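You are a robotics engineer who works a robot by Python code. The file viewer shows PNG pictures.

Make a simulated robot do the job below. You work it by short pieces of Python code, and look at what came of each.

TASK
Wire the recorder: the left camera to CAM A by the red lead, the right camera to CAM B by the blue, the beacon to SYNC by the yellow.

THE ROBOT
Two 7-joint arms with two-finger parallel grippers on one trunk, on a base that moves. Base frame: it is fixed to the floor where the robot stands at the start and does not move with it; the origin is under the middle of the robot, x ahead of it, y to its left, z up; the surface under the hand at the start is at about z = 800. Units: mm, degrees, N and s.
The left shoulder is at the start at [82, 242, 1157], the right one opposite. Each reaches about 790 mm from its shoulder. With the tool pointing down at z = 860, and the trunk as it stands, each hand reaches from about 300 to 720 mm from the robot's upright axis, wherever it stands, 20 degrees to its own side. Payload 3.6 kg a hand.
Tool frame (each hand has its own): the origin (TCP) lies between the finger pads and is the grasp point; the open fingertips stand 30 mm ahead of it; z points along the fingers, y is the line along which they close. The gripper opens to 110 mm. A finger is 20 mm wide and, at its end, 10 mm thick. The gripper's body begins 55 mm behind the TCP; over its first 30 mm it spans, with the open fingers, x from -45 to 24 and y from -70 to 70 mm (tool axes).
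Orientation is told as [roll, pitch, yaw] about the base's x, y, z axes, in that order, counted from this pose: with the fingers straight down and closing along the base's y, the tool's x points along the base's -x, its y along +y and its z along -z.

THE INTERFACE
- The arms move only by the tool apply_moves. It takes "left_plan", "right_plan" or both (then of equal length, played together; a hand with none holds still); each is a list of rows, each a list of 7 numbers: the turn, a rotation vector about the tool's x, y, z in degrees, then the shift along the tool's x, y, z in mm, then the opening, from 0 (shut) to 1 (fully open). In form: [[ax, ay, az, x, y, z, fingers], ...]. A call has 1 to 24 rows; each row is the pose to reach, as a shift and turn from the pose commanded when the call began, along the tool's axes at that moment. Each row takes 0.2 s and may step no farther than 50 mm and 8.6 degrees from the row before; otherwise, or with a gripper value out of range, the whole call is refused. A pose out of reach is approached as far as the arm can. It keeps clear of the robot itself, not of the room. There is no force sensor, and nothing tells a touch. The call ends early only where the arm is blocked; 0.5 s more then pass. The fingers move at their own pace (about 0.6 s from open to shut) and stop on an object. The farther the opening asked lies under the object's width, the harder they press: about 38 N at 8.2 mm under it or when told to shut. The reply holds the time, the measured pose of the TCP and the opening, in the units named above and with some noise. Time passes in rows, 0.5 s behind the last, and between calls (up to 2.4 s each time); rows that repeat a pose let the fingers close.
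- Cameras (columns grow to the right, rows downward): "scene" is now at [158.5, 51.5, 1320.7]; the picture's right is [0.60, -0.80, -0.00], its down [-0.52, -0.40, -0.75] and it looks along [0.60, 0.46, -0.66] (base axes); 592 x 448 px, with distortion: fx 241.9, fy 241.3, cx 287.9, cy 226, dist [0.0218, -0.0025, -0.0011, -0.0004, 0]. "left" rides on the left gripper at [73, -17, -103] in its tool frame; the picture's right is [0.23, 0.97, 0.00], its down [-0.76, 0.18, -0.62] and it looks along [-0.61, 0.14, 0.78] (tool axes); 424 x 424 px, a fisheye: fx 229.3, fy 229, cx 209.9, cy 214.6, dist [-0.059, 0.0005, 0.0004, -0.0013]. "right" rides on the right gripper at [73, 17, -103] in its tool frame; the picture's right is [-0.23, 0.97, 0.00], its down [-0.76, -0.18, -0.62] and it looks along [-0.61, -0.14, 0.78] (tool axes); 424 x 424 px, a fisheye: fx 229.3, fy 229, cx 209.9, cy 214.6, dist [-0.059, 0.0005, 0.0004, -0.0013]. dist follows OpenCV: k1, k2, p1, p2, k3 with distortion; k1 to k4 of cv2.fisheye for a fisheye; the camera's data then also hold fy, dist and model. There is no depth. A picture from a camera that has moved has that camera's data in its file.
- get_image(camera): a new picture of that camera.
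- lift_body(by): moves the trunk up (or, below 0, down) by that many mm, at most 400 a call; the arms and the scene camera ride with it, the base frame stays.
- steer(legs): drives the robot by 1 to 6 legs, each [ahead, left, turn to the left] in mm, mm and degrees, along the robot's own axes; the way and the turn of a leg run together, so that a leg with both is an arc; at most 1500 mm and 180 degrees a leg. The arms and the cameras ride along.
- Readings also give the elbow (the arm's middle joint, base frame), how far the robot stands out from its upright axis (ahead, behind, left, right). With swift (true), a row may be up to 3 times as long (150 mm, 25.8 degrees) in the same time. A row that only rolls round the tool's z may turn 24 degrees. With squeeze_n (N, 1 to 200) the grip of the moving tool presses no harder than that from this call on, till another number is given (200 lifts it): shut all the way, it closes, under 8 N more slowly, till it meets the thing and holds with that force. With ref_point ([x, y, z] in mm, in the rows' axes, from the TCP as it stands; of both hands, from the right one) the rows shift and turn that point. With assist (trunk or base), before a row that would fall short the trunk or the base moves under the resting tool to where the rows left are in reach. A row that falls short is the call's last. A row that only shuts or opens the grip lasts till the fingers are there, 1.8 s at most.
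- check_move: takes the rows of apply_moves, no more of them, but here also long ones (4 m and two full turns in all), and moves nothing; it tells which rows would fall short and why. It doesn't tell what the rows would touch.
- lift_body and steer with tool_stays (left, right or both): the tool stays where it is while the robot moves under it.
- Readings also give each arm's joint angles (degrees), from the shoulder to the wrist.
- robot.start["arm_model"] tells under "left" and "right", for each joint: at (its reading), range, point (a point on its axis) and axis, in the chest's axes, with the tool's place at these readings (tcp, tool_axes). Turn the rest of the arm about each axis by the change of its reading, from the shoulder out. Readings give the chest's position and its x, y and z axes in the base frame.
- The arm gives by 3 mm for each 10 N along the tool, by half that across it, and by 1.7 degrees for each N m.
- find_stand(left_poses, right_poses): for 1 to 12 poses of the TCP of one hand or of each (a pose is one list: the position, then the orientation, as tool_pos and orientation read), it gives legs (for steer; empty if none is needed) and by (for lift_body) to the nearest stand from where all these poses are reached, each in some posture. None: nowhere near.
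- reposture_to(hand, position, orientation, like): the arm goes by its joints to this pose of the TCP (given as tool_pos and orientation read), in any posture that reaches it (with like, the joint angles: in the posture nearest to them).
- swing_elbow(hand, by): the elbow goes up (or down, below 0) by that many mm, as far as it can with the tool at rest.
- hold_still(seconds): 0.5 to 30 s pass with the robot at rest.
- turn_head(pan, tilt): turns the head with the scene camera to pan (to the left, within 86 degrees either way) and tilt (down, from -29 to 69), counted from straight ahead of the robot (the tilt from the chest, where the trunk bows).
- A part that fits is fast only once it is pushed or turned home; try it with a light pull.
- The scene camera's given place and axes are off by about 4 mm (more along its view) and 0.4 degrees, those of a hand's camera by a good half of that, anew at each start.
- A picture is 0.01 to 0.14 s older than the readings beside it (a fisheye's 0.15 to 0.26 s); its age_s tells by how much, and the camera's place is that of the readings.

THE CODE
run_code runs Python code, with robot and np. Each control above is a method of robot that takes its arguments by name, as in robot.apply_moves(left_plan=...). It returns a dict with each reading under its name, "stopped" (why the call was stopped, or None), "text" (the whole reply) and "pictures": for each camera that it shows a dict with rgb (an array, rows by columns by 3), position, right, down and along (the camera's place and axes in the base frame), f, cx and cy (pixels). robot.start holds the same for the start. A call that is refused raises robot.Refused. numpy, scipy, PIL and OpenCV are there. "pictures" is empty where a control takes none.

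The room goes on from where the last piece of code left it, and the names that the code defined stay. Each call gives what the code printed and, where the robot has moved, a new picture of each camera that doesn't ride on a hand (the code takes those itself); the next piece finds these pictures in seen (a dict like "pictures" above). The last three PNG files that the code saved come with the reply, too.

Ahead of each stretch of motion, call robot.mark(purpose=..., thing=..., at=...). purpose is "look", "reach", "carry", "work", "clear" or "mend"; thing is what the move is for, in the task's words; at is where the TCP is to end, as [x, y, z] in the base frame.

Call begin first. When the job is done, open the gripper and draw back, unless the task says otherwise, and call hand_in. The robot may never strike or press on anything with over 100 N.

Request:
begin()

```text
The code runs in /workdir/runs/start0.
t: 0.0
left_tool_pos: [398.9, 386.6, 1175.4]
left_orientation: [0.0, -0.1, 0.1]
left_finger_gap: 110.0
left_joint angles: [4.9, 127.6, 18.3, 106.6, 163.7, -108.2, 58.9]
left_elbow: [127.7, 483.7, 1350.5]
right_tool_pos: [516.1, -395.3, 1098.8]
right_orientation: [0.0, 0.0, -0.1]
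right_finger_gap: 109.9
right_joint angles: [116.5, 59.9, -89.5, 86.4, -131.6, 133.4, 158.4]
right_elbow: [255.7, -497.3, 1211.3]
trunk travel left (down, up): [-273.0, 490.0]
robot x, y, heading: [-3.4, -0.8, 0.0]
stands out: [568.0, 270.0, 560.0, 560.0]
chest position: [63.6, 0.1, 1160.5]
chest axes: [[0.985, 0.0, -0.1728], [0.0, 1.0, 0.0], [0.1728, 0.0, 0.985]]
head pan, tilt: [37.2, 41.1]
at 0 s; pictures: scene
```

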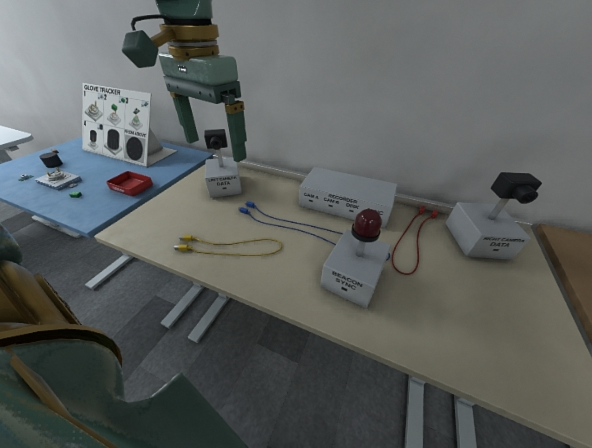

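```python
from PIL import Image
import cv2, json
print(robot.start.keys())
for k,v in robot.start.items():
    if k not in('pictures',): print(k, v)
p=robot.start['pictures']['scene']
print({k:v for k,v in p.items() if k!='rgb'})
def save(rgb,name,crop=None,s=3):
    im=Image.fromarray(rgb)
    if crop: im=im.crop(crop)
    im=im.resize((int(im.width*s),int(im.height*s)),Image.LANCZOS)
    im.save(name)
save(p['rgb'],'a.png',(150,110,592,330),3.5)
L=robot.get_image(camera='left'); R=robot.get_image(camera='right')
print(L.keys()); print(L['text'])
save(L['pictures']['left']['rgb'],'l.png',s=2);save(R['pictures']['right']['rgb'],'r.png',s=2)
```

```text
dict_keys(['stopped', 'text', 't', 'left_tool_pos', 'left_orientation', 'left_finger_gap', 'left_joint angles', 'left_elbow', 'right_tool_pos', 'right_orientation', 'right_finger_gap', 'right_joint angles', 'right_elbow', 'trunk travel left (down, up)', 'robot x, y, heading', 'stands out', 'chest position', 'chest axes', 'head pan, tilt', 'pictures', 'arm_model'])
stopped None
text t: 0.0
left_tool_pos: [398.9, 386.6, 1175.4]
left_orientation: [0.0, -0.1, 0.1]
left_finger_gap: 110.0
left_joint angles: [4.9, 127.6, 18.3, 106.6, 163.7, -108.2, 58.9]
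left_elbow: [127.7, 483.7, 1350.5]
right_tool_pos: [516.1, -395.3, 1098.8]
right_orientation: [0.0, 0.0, -0.1]
right_finger_gap: 109.9
right_joint angles: [116.5, 59.9, -89.5, 86.4, -131.6, 133.4, 158.4]
right_elbow: [255.7, -497.3, 1211.3]
trunk travel left (down, up): [-273.0, 490.0]
robot x, y, heading: [-3.4, -0.8, 0.0]
stands out: [568.0, 270.0, 560.0, 560.0]
chest position: [63.6, 0.1, 1160.5]
chest axes: [[0.985, 0.0, -0.1728], [0.0, 1.0, 0.0], [0.1728, 0.0, 0.985]]
head pan, tilt: [37.2, 41.1]
t 0.0
left_tool_pos [398.9, 386.6, 1175.4]
left_orientation [0.0, -0.1, 0.1]
left_finger_gap 110.0
left_joint angles [4.9, 127.6, 18.3, 106.6, 163.7, -108.2, 58.9]
left_elbow [127.7, 483.7, 1350.5]
right_tool_pos [516.1, -395.3, 1098.8]
right_orientation [0.0, 0.0, -0.1]
right_finger_gap 109.9
right_joint angles [116.5, 59.9, -89.5, 86.4, -131.6, 133.4, 158.4]
right_elbow [255.7, -497.3, 1211.3]
trunk travel left (down, up) [-273.0, 490.0]
robot x, y, heading [-3.4, -0.8, 0.0]
stands out [568.0, 270.0, 560.0, 560.0]
chest position [63.6, 0.1, 1160.5]
chest axes [[0.985, 0.0, -0.1728], [0.0, 1.0, 0.0], [0.1728, 0.0, 0.985]]
head pan, tilt [37.2, 41.1]
arm_model {'left': {'at': [4.94, 127.65, 18.29, 106.58, 163.67, -108.19, 58.89], 'range': [[-66.0, 170.0], [-23.0, 147.0], [-147.0, 147.0], [2.0, 144.0], [-164.0, 164.0], [-164.0, 164.0], [-172.0, 172.0]], 'point': [[19.4, 173.7, 0.2], [19.4, 241.7, 0.2], [14.4, 315.8, 57.1], [29.8, 483.2, 199.6], [119.1, 465.9, 232.5], [295.6, 385.7, 260.4], [305.1, 385.7, 206.3]], 'axis': [[0.0, -1.0, 0.0], [0.9962, 0.0, 0.0866], [0.0529, -0.7918, -0.6085], [0.3778, 0.5799, -0.7218], [-0.901, 0.4097, -0.1424], [-0.8165, -0.4485, 0.3636], [-0.1738, -0.0004, 0.9848]], 'slides': [False, False, False, False, False, False, False], 'tcp': [328.6, 385.8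, 73.3], 'tool_axes': [[-0.9848, -0.0012, -0.1738], [-0.0012, 1.0, 0.0002], [0.1738, 0.0004, -0.9848]]}, 'right': {'at': [116.54, 59.91, -89.46, 86.43, -131.65, 133.37, 158.38], 'range': [[-66.0, 170.0], [-23.0, 147.0], [-147.0, 147.0], [2.0, 144.0], [-164.0, 164.0], [-164.0, 164.0], [-172.0, 172.0]], 'point': [[19.4, -173.7, 0.2], [19.4, -241.7, 0.2], [61.3, -322.7, 21.2], [181.7, -497.1, 81.7], [266.7, -482.0, 125.2], [422.6, -394.6, 205.2], [432.1, -394.5, 151.0]], 'axis': [[0.0, -1.0, 0.0], [0.4473, 0.0, -0.8944], [0.4483, -0.8653, 0.2242], [-0.4546, -0.0047, 0.8907], [0.796, 0.4465, 0.4087], [0.4012, 0.805, -0.437], [0.1728, 0.0005, -0.985]], 'slides': [False, False, False, False, False, False, False], 'tcp': [455.4, -394.5, 18.1], 'tool_axes': [[-0.985, 0.0007, -0.1728], [0.0006, 1.0, 0.0006], [0.1728, 0.0005, -0.985]]}}
{'position': array([ 158.5,   51.5, 1320.7]), 'right': array([ 6.043e-01, -7.967e-01, -3.000e-04]), 'down': array([-0.5246, -0.3976, -0.7528]), 'along': array([ 0.5997,  0.4551, -0.6582]), 'f': 241.9, 'cx': 287.9, 'cy': 226.0, 'fy': 241.3, 'dist': array([ 0.0218, -0.0025, -0.0011, -0.0004,  0.    ]), 'model': 'radial', 'age_s': 0.034}
dict_keys(['stopped', 'text', 'taken', 'pictures'])
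taken
at 0 s; pictures: a.png, l.png, r.png
```

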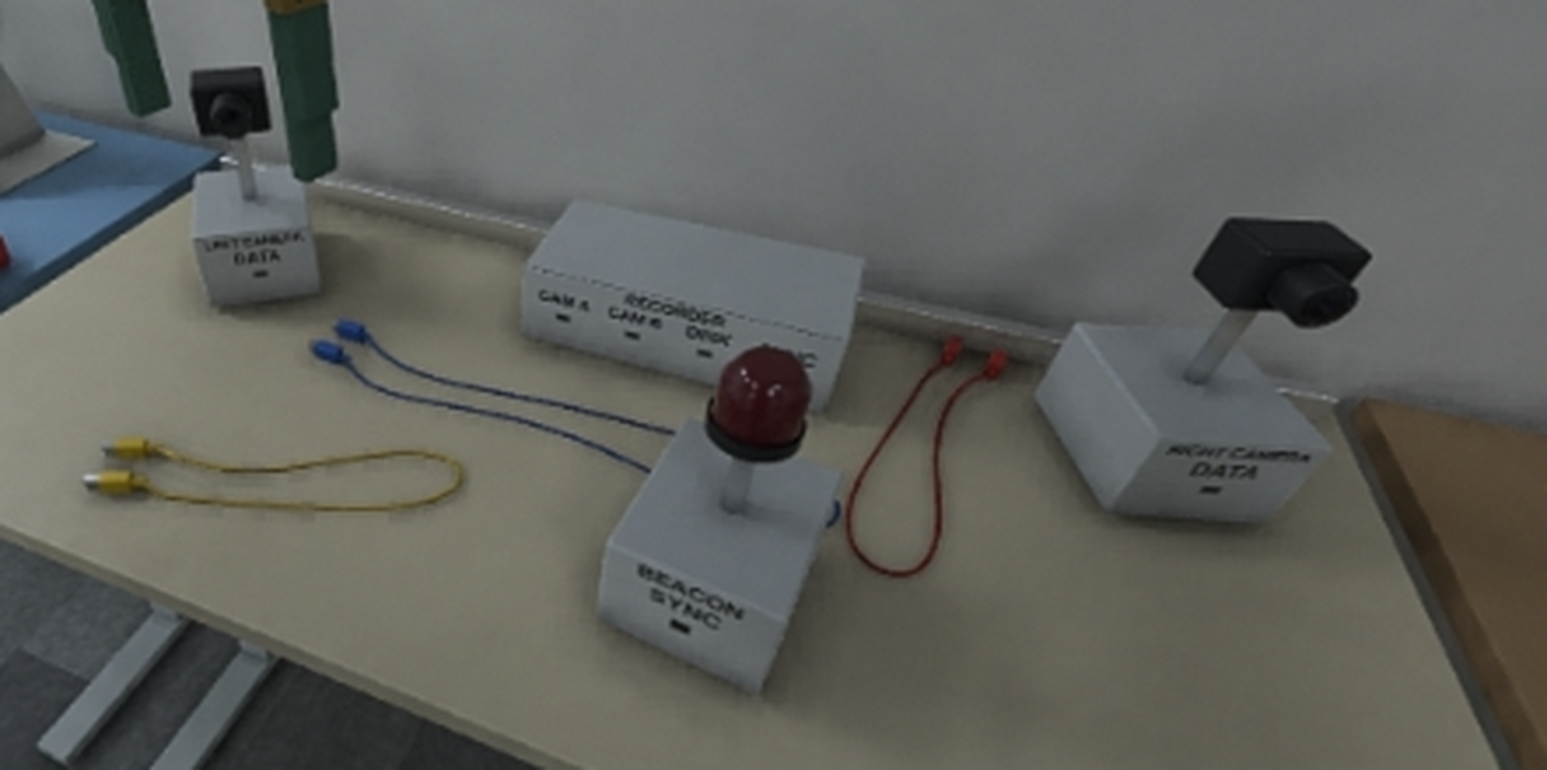

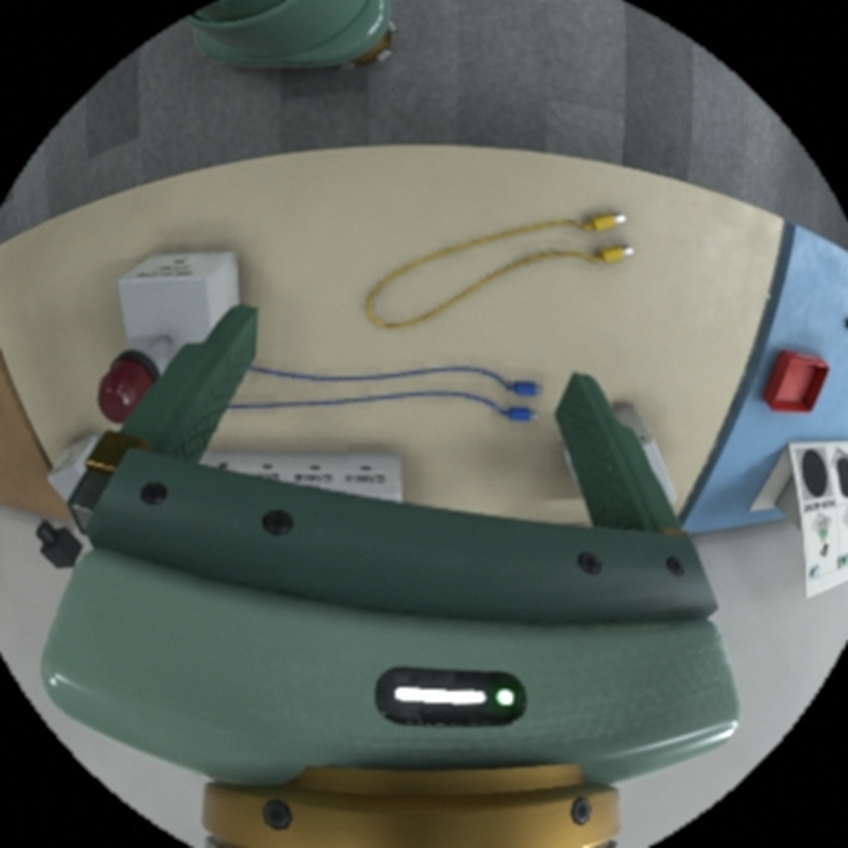

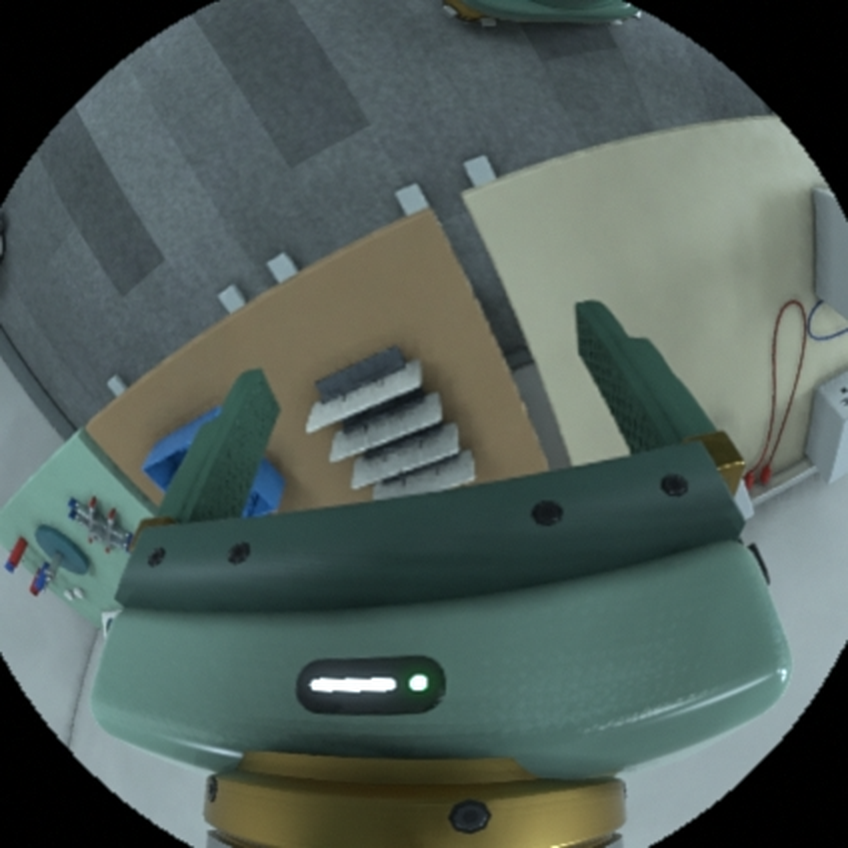

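```python
from scipy.spatial.transform import Rotation as Rot
from scipy.optimize import least_squares
np.set_printoptions(precision=2,suppress=True,linewidth=150)
def camR(p): 
    M=np.stack([p['right'],p['down'],p['along']],1).astype(float)
    U,_,Vt=np.linalg.svd(M); return U@Vt
def Kof(p): return np.array([[p['f'],0,p['cx']],[0,p.get('fy',p['f']),p['cy']],[0,0,1.]])
def isfish(p): return 'fish' in str(p.get('model',''))
def ray(p,uv):
    uv=np.array(uv,float).reshape(-1,1,2)
    if isfish(p):
        x=(uv[:,0,0]-p['cx'])/p['f']; y=(uv[:,0,1]-p['cy'])/p['fy']
        rd=np.hypot(x,y); th=rd.copy(); k=p['dist']
        for _ in range(20):
            t2=th*th
            th=rd/(1+k[0]*t2+k[1]*t2**2+k[2]*t2**3+k[3]*t2**4)
        s=np.sin(th)/np.maximum(rd,1e-9)
        d=np.stack([x*s,y*s,np.cos(th)],1)
    else:
        n=cv2.undistortPoints(uv,Kof(p),np.array(p['dist'],float)).reshape(-1,2)
        d=np.c_[n,np.ones(len(n))]
    d=d@camR(p).T
    d/=np.linalg.norm(d,axis=1)[:,None]
    return d[0] if len(d)==1 else d
def proj(p,X):
    X=np.array(X,float); one=X.ndim==1
    c=(X.reshape(-1,3)-p['position'])@camR(p)
    k=p['dist']
    if isfish(p):
        r=np.hypot(c[:,0],c[:,1]); th=np.arctan2(r,c[:,2]); t2=th*th
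        rd=th*(1+k[0]*t2+k[1]*t2**2+k[2]*t2**3+k[3]*t2**4)
        x=c[:,0]/np.maximum(r,1e-9)*rd; y=c[:,1]/np.maximum(r,1e-9)*rd
    else:
        a=c[:,0]/c[:,2]; b=c[:,1]/c[:,2]; r2=a*a+b*b
        m=1+k[0]*r2+k[1]*r2**2+k[4]*r2**3
        x=a*m+2*k[2]*a*b+k[3]*(r2+2*a*a); y=b*m+k[2]*(r2+2*b*b)+2*k[3]*a*b
    o=np.stack([x*p['f']+p['cx'],y*p['fy']+p['cy']],1)
    return o[0] if one else o
def onz(p,uv,z):
    d=ray(p,uv); o=p['position']
    if d.ndim==1: return o+d*(z-o[2])/d[2]
    return o+d*((z-o[2])/d[:,2])[:,None]
def tri(obs):
    A=np.zeros((3,3));b=np.zeros(3)
    for p,uv in obs:
        d=ray(p,uv);M=np.eye(3)-np.outer(d,d);A+=M;b+=M@p['position']
    X=np.linalg.solve(A,b)
    return X,[np.round(proj(p,X)-uv,1) for p,uv in obs]
S0=robot.start['pictures']['scene']; L0=L['pictures']['left']; R0=R['pictures']['right']
print({k:v for k,v in L0.items() if k!='rgb'})
from PIL import ImageDraw
def zoom(p,box,name,s=8,pts=None,grid=10,gain=1.0):
    rgb=p['rgb'] if isinstance(p,dict) else p
    rgb=np.clip(rgb.astype(float)*gain,0,255).astype(np.uint8)
    x0,y0,x1,y1=box
    im=Image.fromarray(rgb).crop(box).resize(((x1-x0)*s,(y1-y0)*s),Image.BICUBIC)
    d=ImageDraw.Draw(im)
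    for x in range((x0+grid-1)//grid*grid,x1,grid):
        X=(x-x0+.5)*s; d.line([X,0,X,6],fill=(255,255,0)); d.text((X+2,6),str(x),fill=(255,255,0))
    for y in range((y0+grid-1)//grid*grid,y1,grid):
        Y=(y-y0+.5)*s; d.line([0,Y,6,Y],fill=(255,255,0)); d.text((8,Y-5),str(y),fill=(255,255,0))
    if pts is not None:
        for u,v in pts:
            X=(u-x0+.5)*s;Y=(v-y0+.5)*s
            d.ellipse([X-2,Y-2,X+2,Y+2],outline=(0,255,0))
    if name: im.save(name)
    return im
# scene px from crop coordinates
def sc(x,y): return (150+(x+.5)/3.5-.5,110+(y+.5)/3.5-.5)
def h2(x,y): return ((x+.5)/2-.5,(y+.5)/2-.5)
print('yellow near',tri([(S0,sc(117,483)),(L0,h2(606,222))]))
print('yellow far',tri([(S0,sc(132,448)),(L0,h2(613,255))]))
print('blue near',tri([(S0,sc(328,352)),(L0,h2(525,388))]))
print('blue far',tri([(S0,sc(349,331)),(L0,h2(520,414))]))
print('camA',tri([(S0,sc(563,318)),(L0,h2(366,467))]))
print('camB',tri([(S0,sc(632,336)),(L0,h2(315,466))]))
print('beacon',tri([(S0,sc(680,627)),(L0,h2(179,261))]))
print('red1',tri([(S0,sc(953,350)),(R0,h2(766,474))]))
print('red2',tri([(S0,sc(996,364)),(R0,h2(750,480))]))
```

```text
{'position': array([ 326.5,  371.4, 1277. ]), 'right': array([-0.23,  0.97,  0.  ]), 'down': array([0.76, 0.18, 0.62]), 'along': array([ 0.61,  0.14, -0.78]), 'f': 229.3, 'cx': 209.9, 'cy': 214.6, 'fy': 229.0, 'dist': array([-0.06,  0.  ,  0.  , -0.  ]), 'model': 'fisheye', 'age_s': 0.2}
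yellow near (array([364.13, 586.62, 811.54]), [array([ 0.3, -0.1]), array([ 0.3, -0.2])])
yellow far (array([396.17, 607.62, 815.29]), [array([ 0.7, -0.1]), array([ 0.7, -0.5])])
blue near (array([586.28, 563.32, 823.96]), [array([ 0.3, -0.2]), array([ 0.3, -0.4])])
blue far (array([623.79, 570.99, 824.34]), [array([ 0.4, -0.3]), array([ 0.4, -0.6])])
camA (array([736.54, 395.66, 849.18]), [array([-0.2,  0.2]), array([-0.2,  0.4])])
camB (array([753.01, 329.28, 847.41]), [array([-0.2,  0.3]), array([-0.2,  0.4])])
beacon (array([495.88, 145.15, 843.24]), [array([ 0., -0.]), array([ 0. , -0.1])])
red1 (array([978.87,  87.51, 801.13]), [array([-0.3,  1. ]), array([0.3, 1. ])])
red2 (array([978.97,  48.25, 802.34]), [array([-0.3,  0.9]), array([0.3, 0.9])])
at 0 s; pictures: none, as the robot has not moved
```

```python
def ortho(p,xr,yr,z,name,s=1.2,gain=1.3):
    xs=np.arange(xr[1],xr[0],-1/s); ys=np.arange(yr[1],yr[0],-1/s)
    X,Y=np.meshgrid(xs,ys,indexing='ij')
    uv=proj(p,np.c_[X.ravel(),Y.ravel(),np.full(X.size,z)]).reshape(*X.shape,2).astype(np.float32)
    im=cv2.remap(p['rgb'],uv[...,0],uv[...,1],cv2.INTER_CUBIC)
    im=Image.fromarray(np.clip(im*gain,0,255).astype(np.uint8)); d=ImageDraw.Draw(im)
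    st=100 if xr[1]-xr[0]>350 else (20 if xr[1]-xr[0]>100 else 10)
    for x in range(int(np.ceil(xr[0]/st)*st),int(xr[1]),st):
        r=(xr[1]-x)*s; d.line([0,r,12,r],fill=(255,0,255)); d.text((14,r-5),str(x),fill=(255,0,255))
        for y in range(int(np.ceil(yr[0]/st)*st),int(yr[1]),st):
            c=(yr[1]-y)*s; d.ellipse([c-1,r-1,c+1,r+1],fill=(255,0,255))
    for y in range(int(np.ceil(yr[0]/st)*st),int(yr[1]),st):
        c=(yr[1]-y)*s; d.line([c,0,c,12],fill=(255,0,255)); d.text((c+2,12),str(y),fill=(255,0,255))
    if name: im.save(name)
    return im
ortho(S0,(200,1100),(-350,950),803,'a.png',1.1)
zoom(S0,(190,120,410,270),'b.png',7,gain=1.3)
zoom(S0,(310,160,550,320),'c.png',6,gain=1.3)
```

```text
at 0 s; pictures: a.png, b.png, c.png
```

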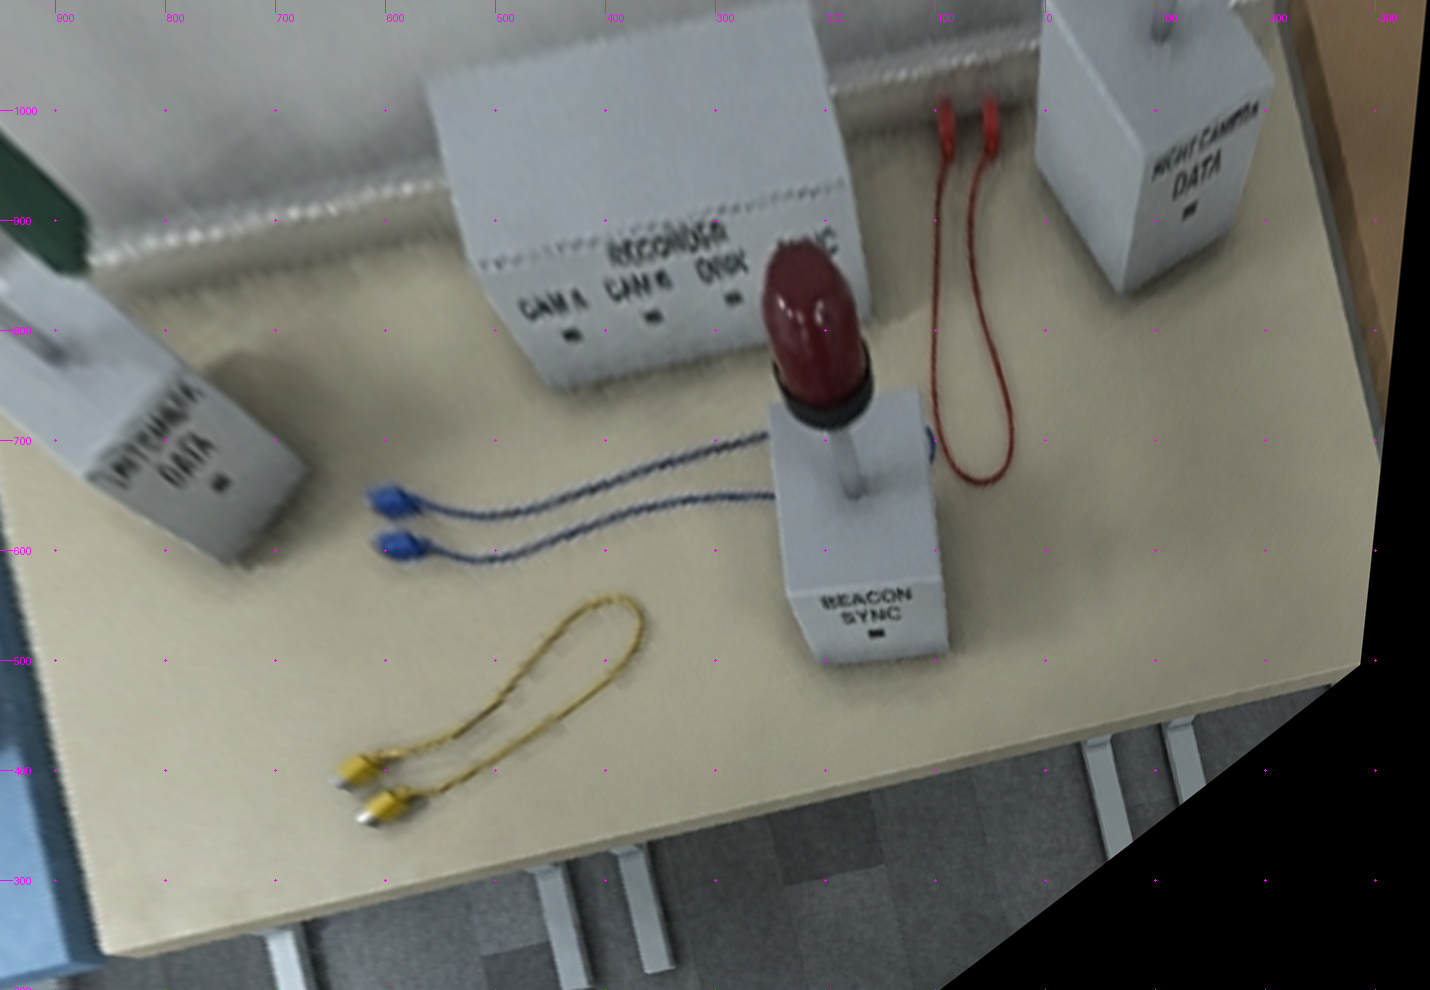

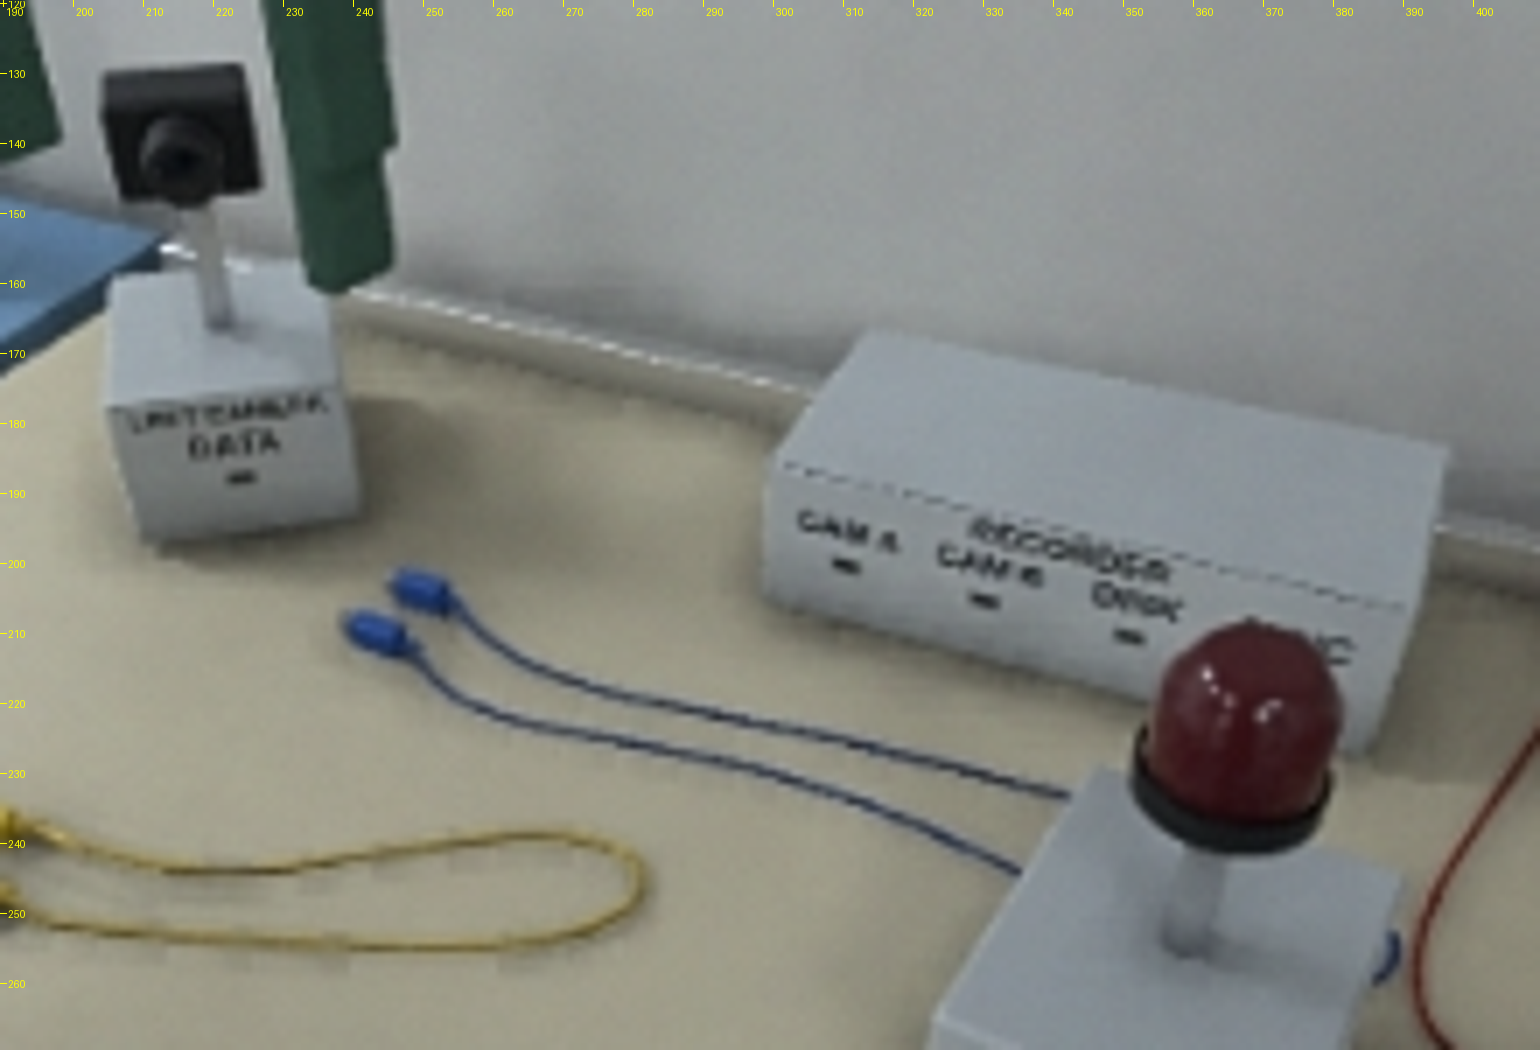

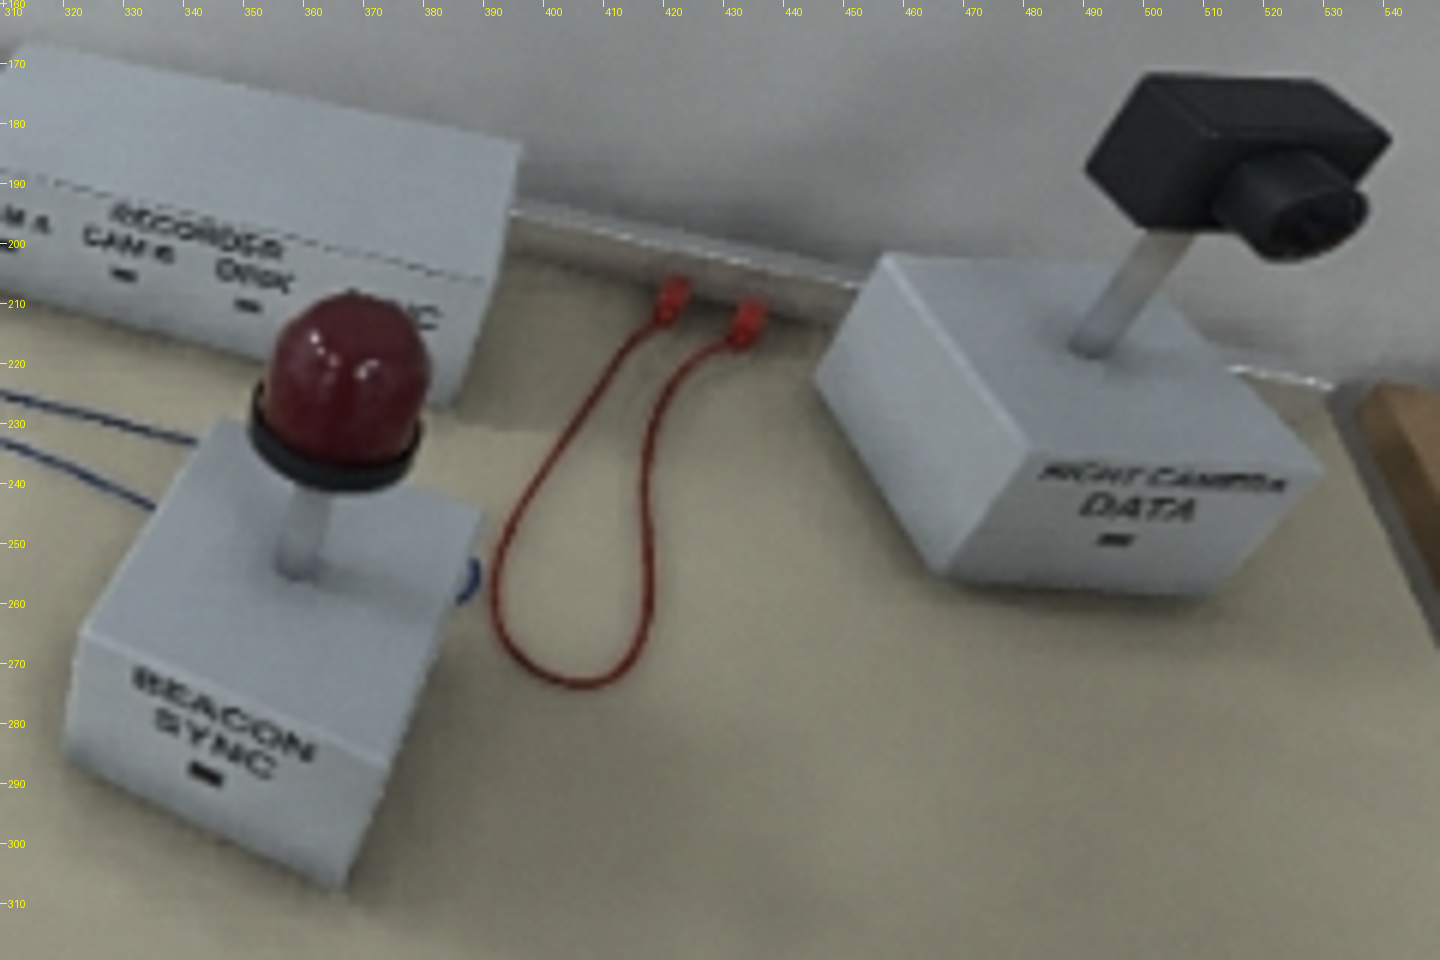

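```python
def shot(cam,n=4):
    ps=[robot.get_image(camera=cam)['pictures'][cam] for _ in range(n)]
    p=dict(ps[-1]); p['rgb']=np.mean([q['rgb'].astype(float) for q in ps],0).round().astype(np.uint8)
    for k in('position','right','down','along'): p[k]=np.mean([q[k] for q in ps],0)
    p['_sd']=np.std([q['position'] for q in ps],0)
    return p
S0=shot('scene',8);L0=shot('left',8);R0=shot('right',8)
print(L0['_sd'],L0['position'],repr(L0['right']*1000),L0['dist']*1000)
a=zoom(L0,(280,95,330,140),None,14,gain=1.1); b=zoom(L0,(235,180,285,225),None,14,gain=1.1)
im=Image.new('RGB',(1400,630)); im.paste(a,(0,0)); im.paste(b,(700,0)); im.save('a.png')
a=zoom(S0,(165,222,215,267),None,14,gain=1.3); b=zoom(S0,(400,190,450,235),None,14,gain=1.3)
im=Image.new('RGB',(1400,630)); im.paste(a,(0,0)); im.paste(b,(700,0)); im.save('b.png')
a=zoom(L0,(70,0,220,70),None,6,gain=1.2); b=zoom(R0,(200,0,350,70),None,6,gain=1.2); c=zoom(R0,(340,170,424,270),None,7,gain=1.2)
im=Image.new('RGB',(1500,840)); im.paste(a,(0,0)); im.paste(b,(0,420)); im.paste(c,(900,0)); im.save('c.png')
for uv in [(86,283),(163,325),(190,340),(415,445)]: print(onz(S0,uv,25))
for uv in [h2(410,187),h2(476,158)]: print(onz(R0,uv,25))
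```

```text
[0. 0. 0.] [ 326.5  371.4 1277. ] array([-227.7,  973.7,    1.8]) [-59.    0.5   0.4  -1.3]
[ 127.83 1632.37   25.  ]
[261.49 992.96  25.  ]
[300.29 805.28  25.  ]
[ 590.48 -251.77   25.  ]
[ 589.56 -437.48   25.  ]
[ 545.25 -258.65   25.  ]
at 0 s; pictures: a.png, b.png, c.png
```

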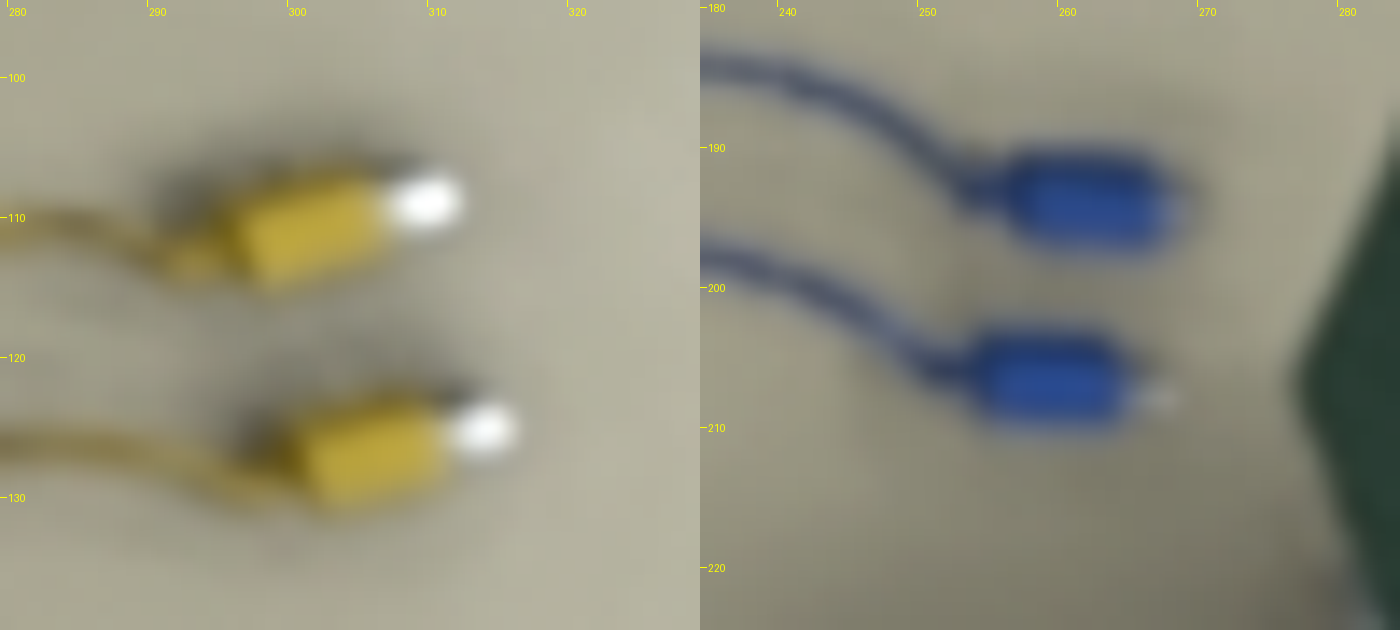

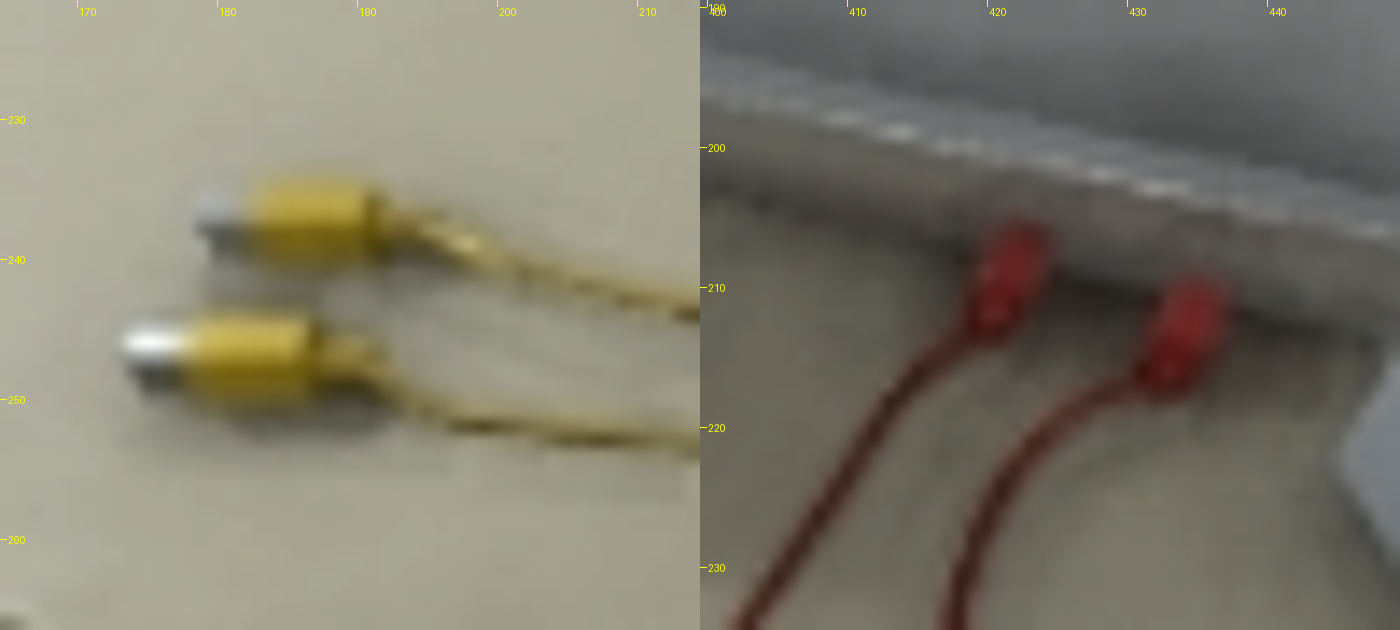

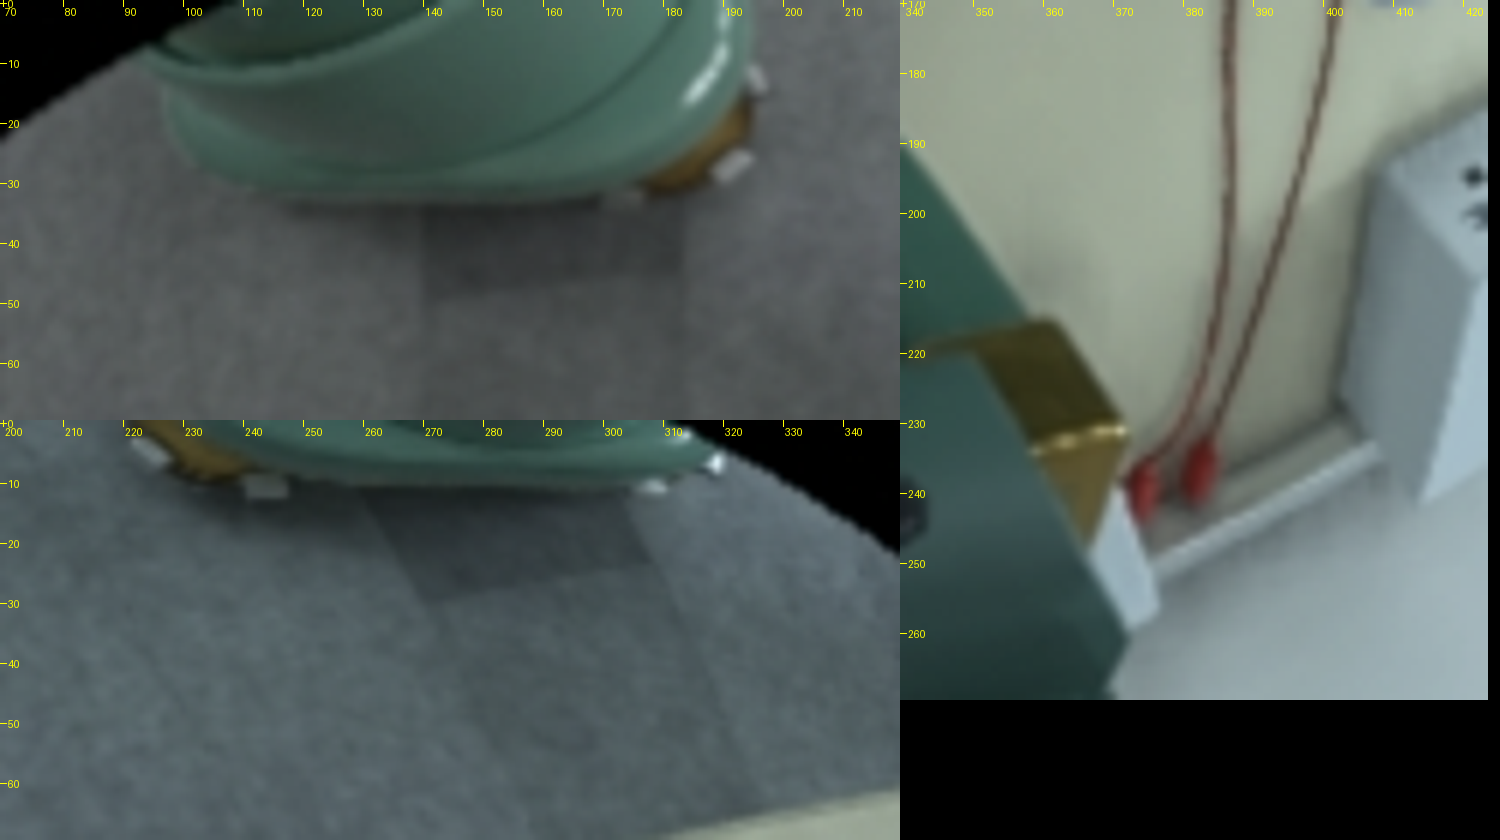

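```python
from scipy.ndimage import map_coordinates, gaussian_filter
def chan(p,col):
    r,g,b=[p['rgb'][...,i].astype(float) for i in range(3)]
    s=r+g+b+1
    if col=='y': return ((r+g)/2-b)/s*3
    if col=='b': return (b-(r+g)/2)/s*3
    if col=='r': return (r-(g+b)/2)/s*3
def samp(im,uv): 
    uv=np.atleast_2d(uv); return map_coordinates(im,[uv[:,1],uv[:,0]],order=3)
for col,start,us in [('y',(285,111),range(300,200,-6)),('b',(245,187),range(262,130,-8))]:
    cl=chan(L0,col); cs=chan(S0,col); v=start[1] if col=='y' else 194
    for u in us:
        vs=np.arange(v-5,v+5,0.1); w=samp(cl,np.c_[np.full(len(vs),u),vs]); v=vs[np.argmax(w)]
        zs=np.arange(780,845,0.25); P=np.array([onz(L0,(u,v),z) for z in zs]); w=samp(cs,proj(S0,P))
        print(col,u,round(v,1),P[np.argmax(w)],round(w.max(),2))
print(onz(L0,(145,33),150),onz(L0,(145,27),300),onz(R0,(270,10),150))
```

```text
y 300 111.1 [368.2  580.84 810.25] 1.14
y 294 112.1 [375.88 569.55 807.25] 0.68
y 288 111.7 [380.53 557.99 802.25] 0.44
y 282 110.7 [382.71 542.93 805.5 ] 0.58
y 276 111.4 [388.41 529.6  808.5 ] 0.41
y 270 112.7 [395.94 518.7  806.  ] 0.54
y 264 113.9 [402.4  506.41 808.  ] 0.39
y 258 115.2 [409.25 494.95 807.75] 0.4
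y 252 116.8 [416.68 483.86 807.  ] 0.42
y 246 118.4 [423.68 472.44 807.75] 0.42
y 240 120.0 [430.52 461.06 808.5 ] 0.42
y 234 121.9 [437.87 449.9  809.25] 0.39
y 228 123.7 [445.62 439.11 807.  ] 0.43
y 222 125.6 [452.7  427.84 808.  ] 0.47
y 216 127.7 [460.17 416.69 808.75] 0.47
y 210 130.0 [468.07 405.6  809.25] 0.49
y 204 132.9 [477.73 394.8  808.25] 0.44
b 262 193.8 [598.34 570.13 805.75] 0.96
b 254 193.0 [590.34 542.28 824.25] 0.31
b 246 188.0 [598.53 528.67 794.25] 0.17
b 238 184.7 [584.18 501.14 812.25] 0.11
b 230 184.1 [587.43 482.21 811.75] 0.15
b 222 184.3 [592.29 463.82 812.  ] 0.06
b 214 185.2 [598.95 445.96 812.25] 0.07
b 206 186.0 [603.62 427.64 815.25] 0.11
b 198 187.1 [613.3  410.18 811.25] 0.08
b 190 188.1 [620.45 391.99 811.  ] 0.09
b 182 188.7 [624.87 373.35 813.25] 0.09
b 174 188.9 [631.21 354.3  810.75] 0.16
b 166 189.0 [636.81 334.8  809.  ] 0.14
b 158 188.8 [640.04 315.01 809.5 ] 0.25
b 150 187.9 [639.69 295.13 812.25] 0.11
b 142 186.8 [641.75 274.18 810.5 ] 0.23
b 134 185.6 [643.82 252.57 808.25] 0.17
[198.03  27.42 150.  ] [184.52  66.1  300.  ] [189.4  -44.31 150.  ]
at 0 s; pictures: none, as the robot has not moved
```

```python
ZT=803
def zb(x,y): return (190+(x+.5)/7-.5,120+(y+.5)/7-.5)
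def zc(x,y): return (310+(x+.5)/6-.5,160+(y+.5)/6-.5)
def boxpts(c,psi,w,d,h,z0=ZT):
    n=np.array([np.cos(psi),np.sin(psi),0]); l=np.array([-n[1],n[0],0]); o=np.array([c[0],c[1],z0]); up=np.array([0,0,h])
    return dict(FLb=o+l*w/2,FRb=o-l*w/2,FLt=o+l*w/2+up,FRt=o-l*w/2+up,BLt=o+l*w/2+n*d+up,BRt=o-l*w/2+n*d+up,BLb=o+l*w/2+n*d,BRb=o-l*w/2+n*d)
obs={'rec':dict(FLb=zb(764,598),FRb=zb(1368,757),FLt=zb(768,460),FRt=zb(1420,612),BLt=zb(868,330),BRt=zb(1450,450)),
'lc':dict(FLb=zb(141,540),FRb=zb(360,514),FLt=zb(106,406),FRt=zb(347,382),BLt=zb(113,274)),
'rc':dict(FLb=zc(940,574),FRb=zc(1215,596),FLt=zc(1032,455),FRt=zc(1326,467),BLt=zc(888,252),BLb=zc(814,378)),
'bc':dict(FLb=zc(66,752),FRb=zc(342,890),FLt=zc(82,628),FRt=zc(385,762),BLt=zc(222,414),BRt=zc(486,512))}
ini={'rec':(780,300,13,300,140,95),'lc':(630,706,52,115,130,95),'rc':(860,-120,30,115,130,95),'bc':(500,148,5,115,130,95)}
BOX={}
for k in obs:
    def f(x):
        P=boxpts(x[:2],np.radians(x[2]),*x[3:]); return np.concatenate([proj(S0,P[n])-uv for n,uv in obs[k].items()])
    r=least_squares(f,ini[k]); BOX[k]=r.x; print(k,r.x,np.abs(r.fun).max())
def onface(p,uv,b):
    n=np.array([np.cos(np.radians(b[2])),np.sin(np.radians(b[2])),0]); d=ray(p,uv); o=p['position']
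    return o+d*((np.r_[b[:2],0]-o)@n)/(d@n)
SOCK={'A':onface(S0,zb(846,566),BOX['rec']),'B':onface(S0,zb(984,601),BOX['rec']),'D':onface(S0,zb(1129,637),BOX['rec']),
'lc':onface(S0,zb(241,478),BOX['lc']),'rc':onface(S0,zc(1115,539),BOX['rc']),'bc':onface(S0,zc(205,774),BOX['bc'])}
SOCK['S']=2*SOCK['D']-SOCK['B']
for k,v in SOCK.items(): print(k,v)
def oncenter(p,uv,b):
    n=np.array([np.cos(np.radians(b[2])),np.sin(np.radians(b[2])),0]); d=ray(p,uv); o=p['position']
    return o+d*((np.r_[b[:2],0]+n*b[4]/2-o)@n)/(d@n)
print('rc post base',oncenter(S0,zc(1088,350),BOX['rc']),'post top',oncenter(S0,zc(1175,225),BOX['rc']))
for nm,uv in [('lens',zc(1315,218)),('headTL',zc(1215,135)),('headTR',zc(1390,140))]:
    d=ray(S0,uv); b=BOX['rc']; n=np.array([np.cos(np.radians(b[2])),np.sin(np.radians(b[2])),0]); l=np.array([-n[1],n[0],0])
    off={'lens':0,'headTL':25,'headTR':-25}[nm]
    X=S0['position']+d*((np.r_[b[:2],0]-S0['position'])@l+off)/(d@l); print(nm,X,(X-np.r_[b[:2],0])@n)
print('beacon top',oncenter(S0,zc(360,300),BOX['bc']))
print('red',onz(S0,(421.7,208.6),ZT+7),onz(S0,(434.2,212.6),ZT+7))
print('rail foot',onz(S0,(405,205),ZT),onz(S0,(445,213.5),ZT))
r=robot.find_stand(right_poses=[[960,85,838,0,-20,0],[960,48,838,0,-20,0],[735,395,872,0,-20,13]]); print(r['text'])
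r=robot.find_stand(right_poses=[[960,85,838,0,-20,0],[960,48,838,0,-20,0],[735,395,872,0,-20,13]],left_poses=[[615,690,872,0,-20,52]]); print(r['text'])
r=robot.find_stand(right_poses=[[960,48,838,0,-20,0]],left_poses=[[960,85,838,0,-20,0]]); print(r['text'])
```

```text
rec [778.61 302.01  13.07 299.64 143.55  82.69] 0.4220907673862371
lc [631.32 706.99  50.   118.68 152.97  81.02] 0.5116831060413745
rc [ 863.34 -119.37   31.79  117.33  147.16   80.85] 0.5895450192913358
bc [503.49 147.06   5.83 117.53 145.13  82.01] 0.6349002745772054
A [754.5  405.87 836.06]
B [770.46 337.1  835.74]
D [786.34 268.7  835.8 ]
lc [630.35 707.81 834.06]
rc [ 863.67 -119.91  834.61]
bc [503.41 147.84 832.71]
S [802.21 200.31 835.86]
rc post base [925.82 -80.5  885.22] post top [925.07 -79.3  955.33]
lens [ 882.17 -107.7   993.53] 22.152405051736732
headTL [ 898.9   -67.92 1008.62] 57.32750418793008
headTR [ 913.43 -117.74 1016.95] 43.43629754575898
beacon top [ 575.36  157.65 1018.88]
red [977.2   89.82 810.  ] [978.78  50.13 810.  ]
rail foot [975.27 143.58 803.  ] [1006.53   19.79  803.  ]
legs: [[300.0, 225.0, 0.0], [0.0, 0.0, 15.0]]
by: 0.0
legs: [[300.0, 225.0, 0.0], [0.0, 0.0, 15.0]]
by: 0.0
legs: None
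by: None
at 0 s; pictures: scene
```

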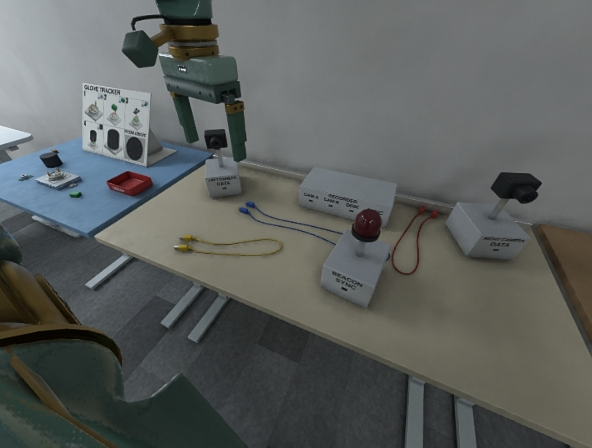

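```python
for X in [1000,1050,1100,1150,1200,1300,1400]:
    r=robot.find_stand(right_poses=[[X,85,900,0,-20,13]]); print(X,r['text'].replace('\n',' '))
for X in [900,960]:
    r=robot.find_stand(left_poses=[[X,85,838,0,-20,0]]); print('L',X,r['text'].replace('\n',' '))
    r=robot.find_stand(right_poses=[[X,48,838,0,-20,0]]); print('R',X,r['text'].replace('\n',' '))
import inspect
print([m for m in dir(robot) if not m.startswith('_')])
```

```text
1000 legs: [[300.0, 75.0, 0.0], [0.0, 0.0, 30.0]] by: 0.0
1050 legs: [[300.0, 0.0, 0.0], [0.0, 0.0, 60.0]] by: 0.0
1100 legs: [[300.0, 75.0, 0.0], [0.0, 0.0, 60.0]] by: 0.0
1150 legs: [[300.0, 75.0, 0.0], [0.0, 0.0, 60.0]] by: 0.0
1200 legs: [[375.0, -225.0, 0.0], [0.0, 0.0, 90.0]] by: 0.0
1300 legs: None by: None
1400 legs: None by: None
L 900 legs: [[300.0, -75.0, 0.0]] by: 0.0
R 900 legs: [[300.0, 75.0, 0.0], [0.0, 0.0, 15.0]] by: 0.0
L 960 legs: [[375.0, -150.0, 0.0]] by: 0.0
R 960 legs: [[300.0, 225.0, 0.0], [0.0, 0.0, 15.0]] by: 0.0
['Refused', 'start']
at 0 s; pictures: scene
```

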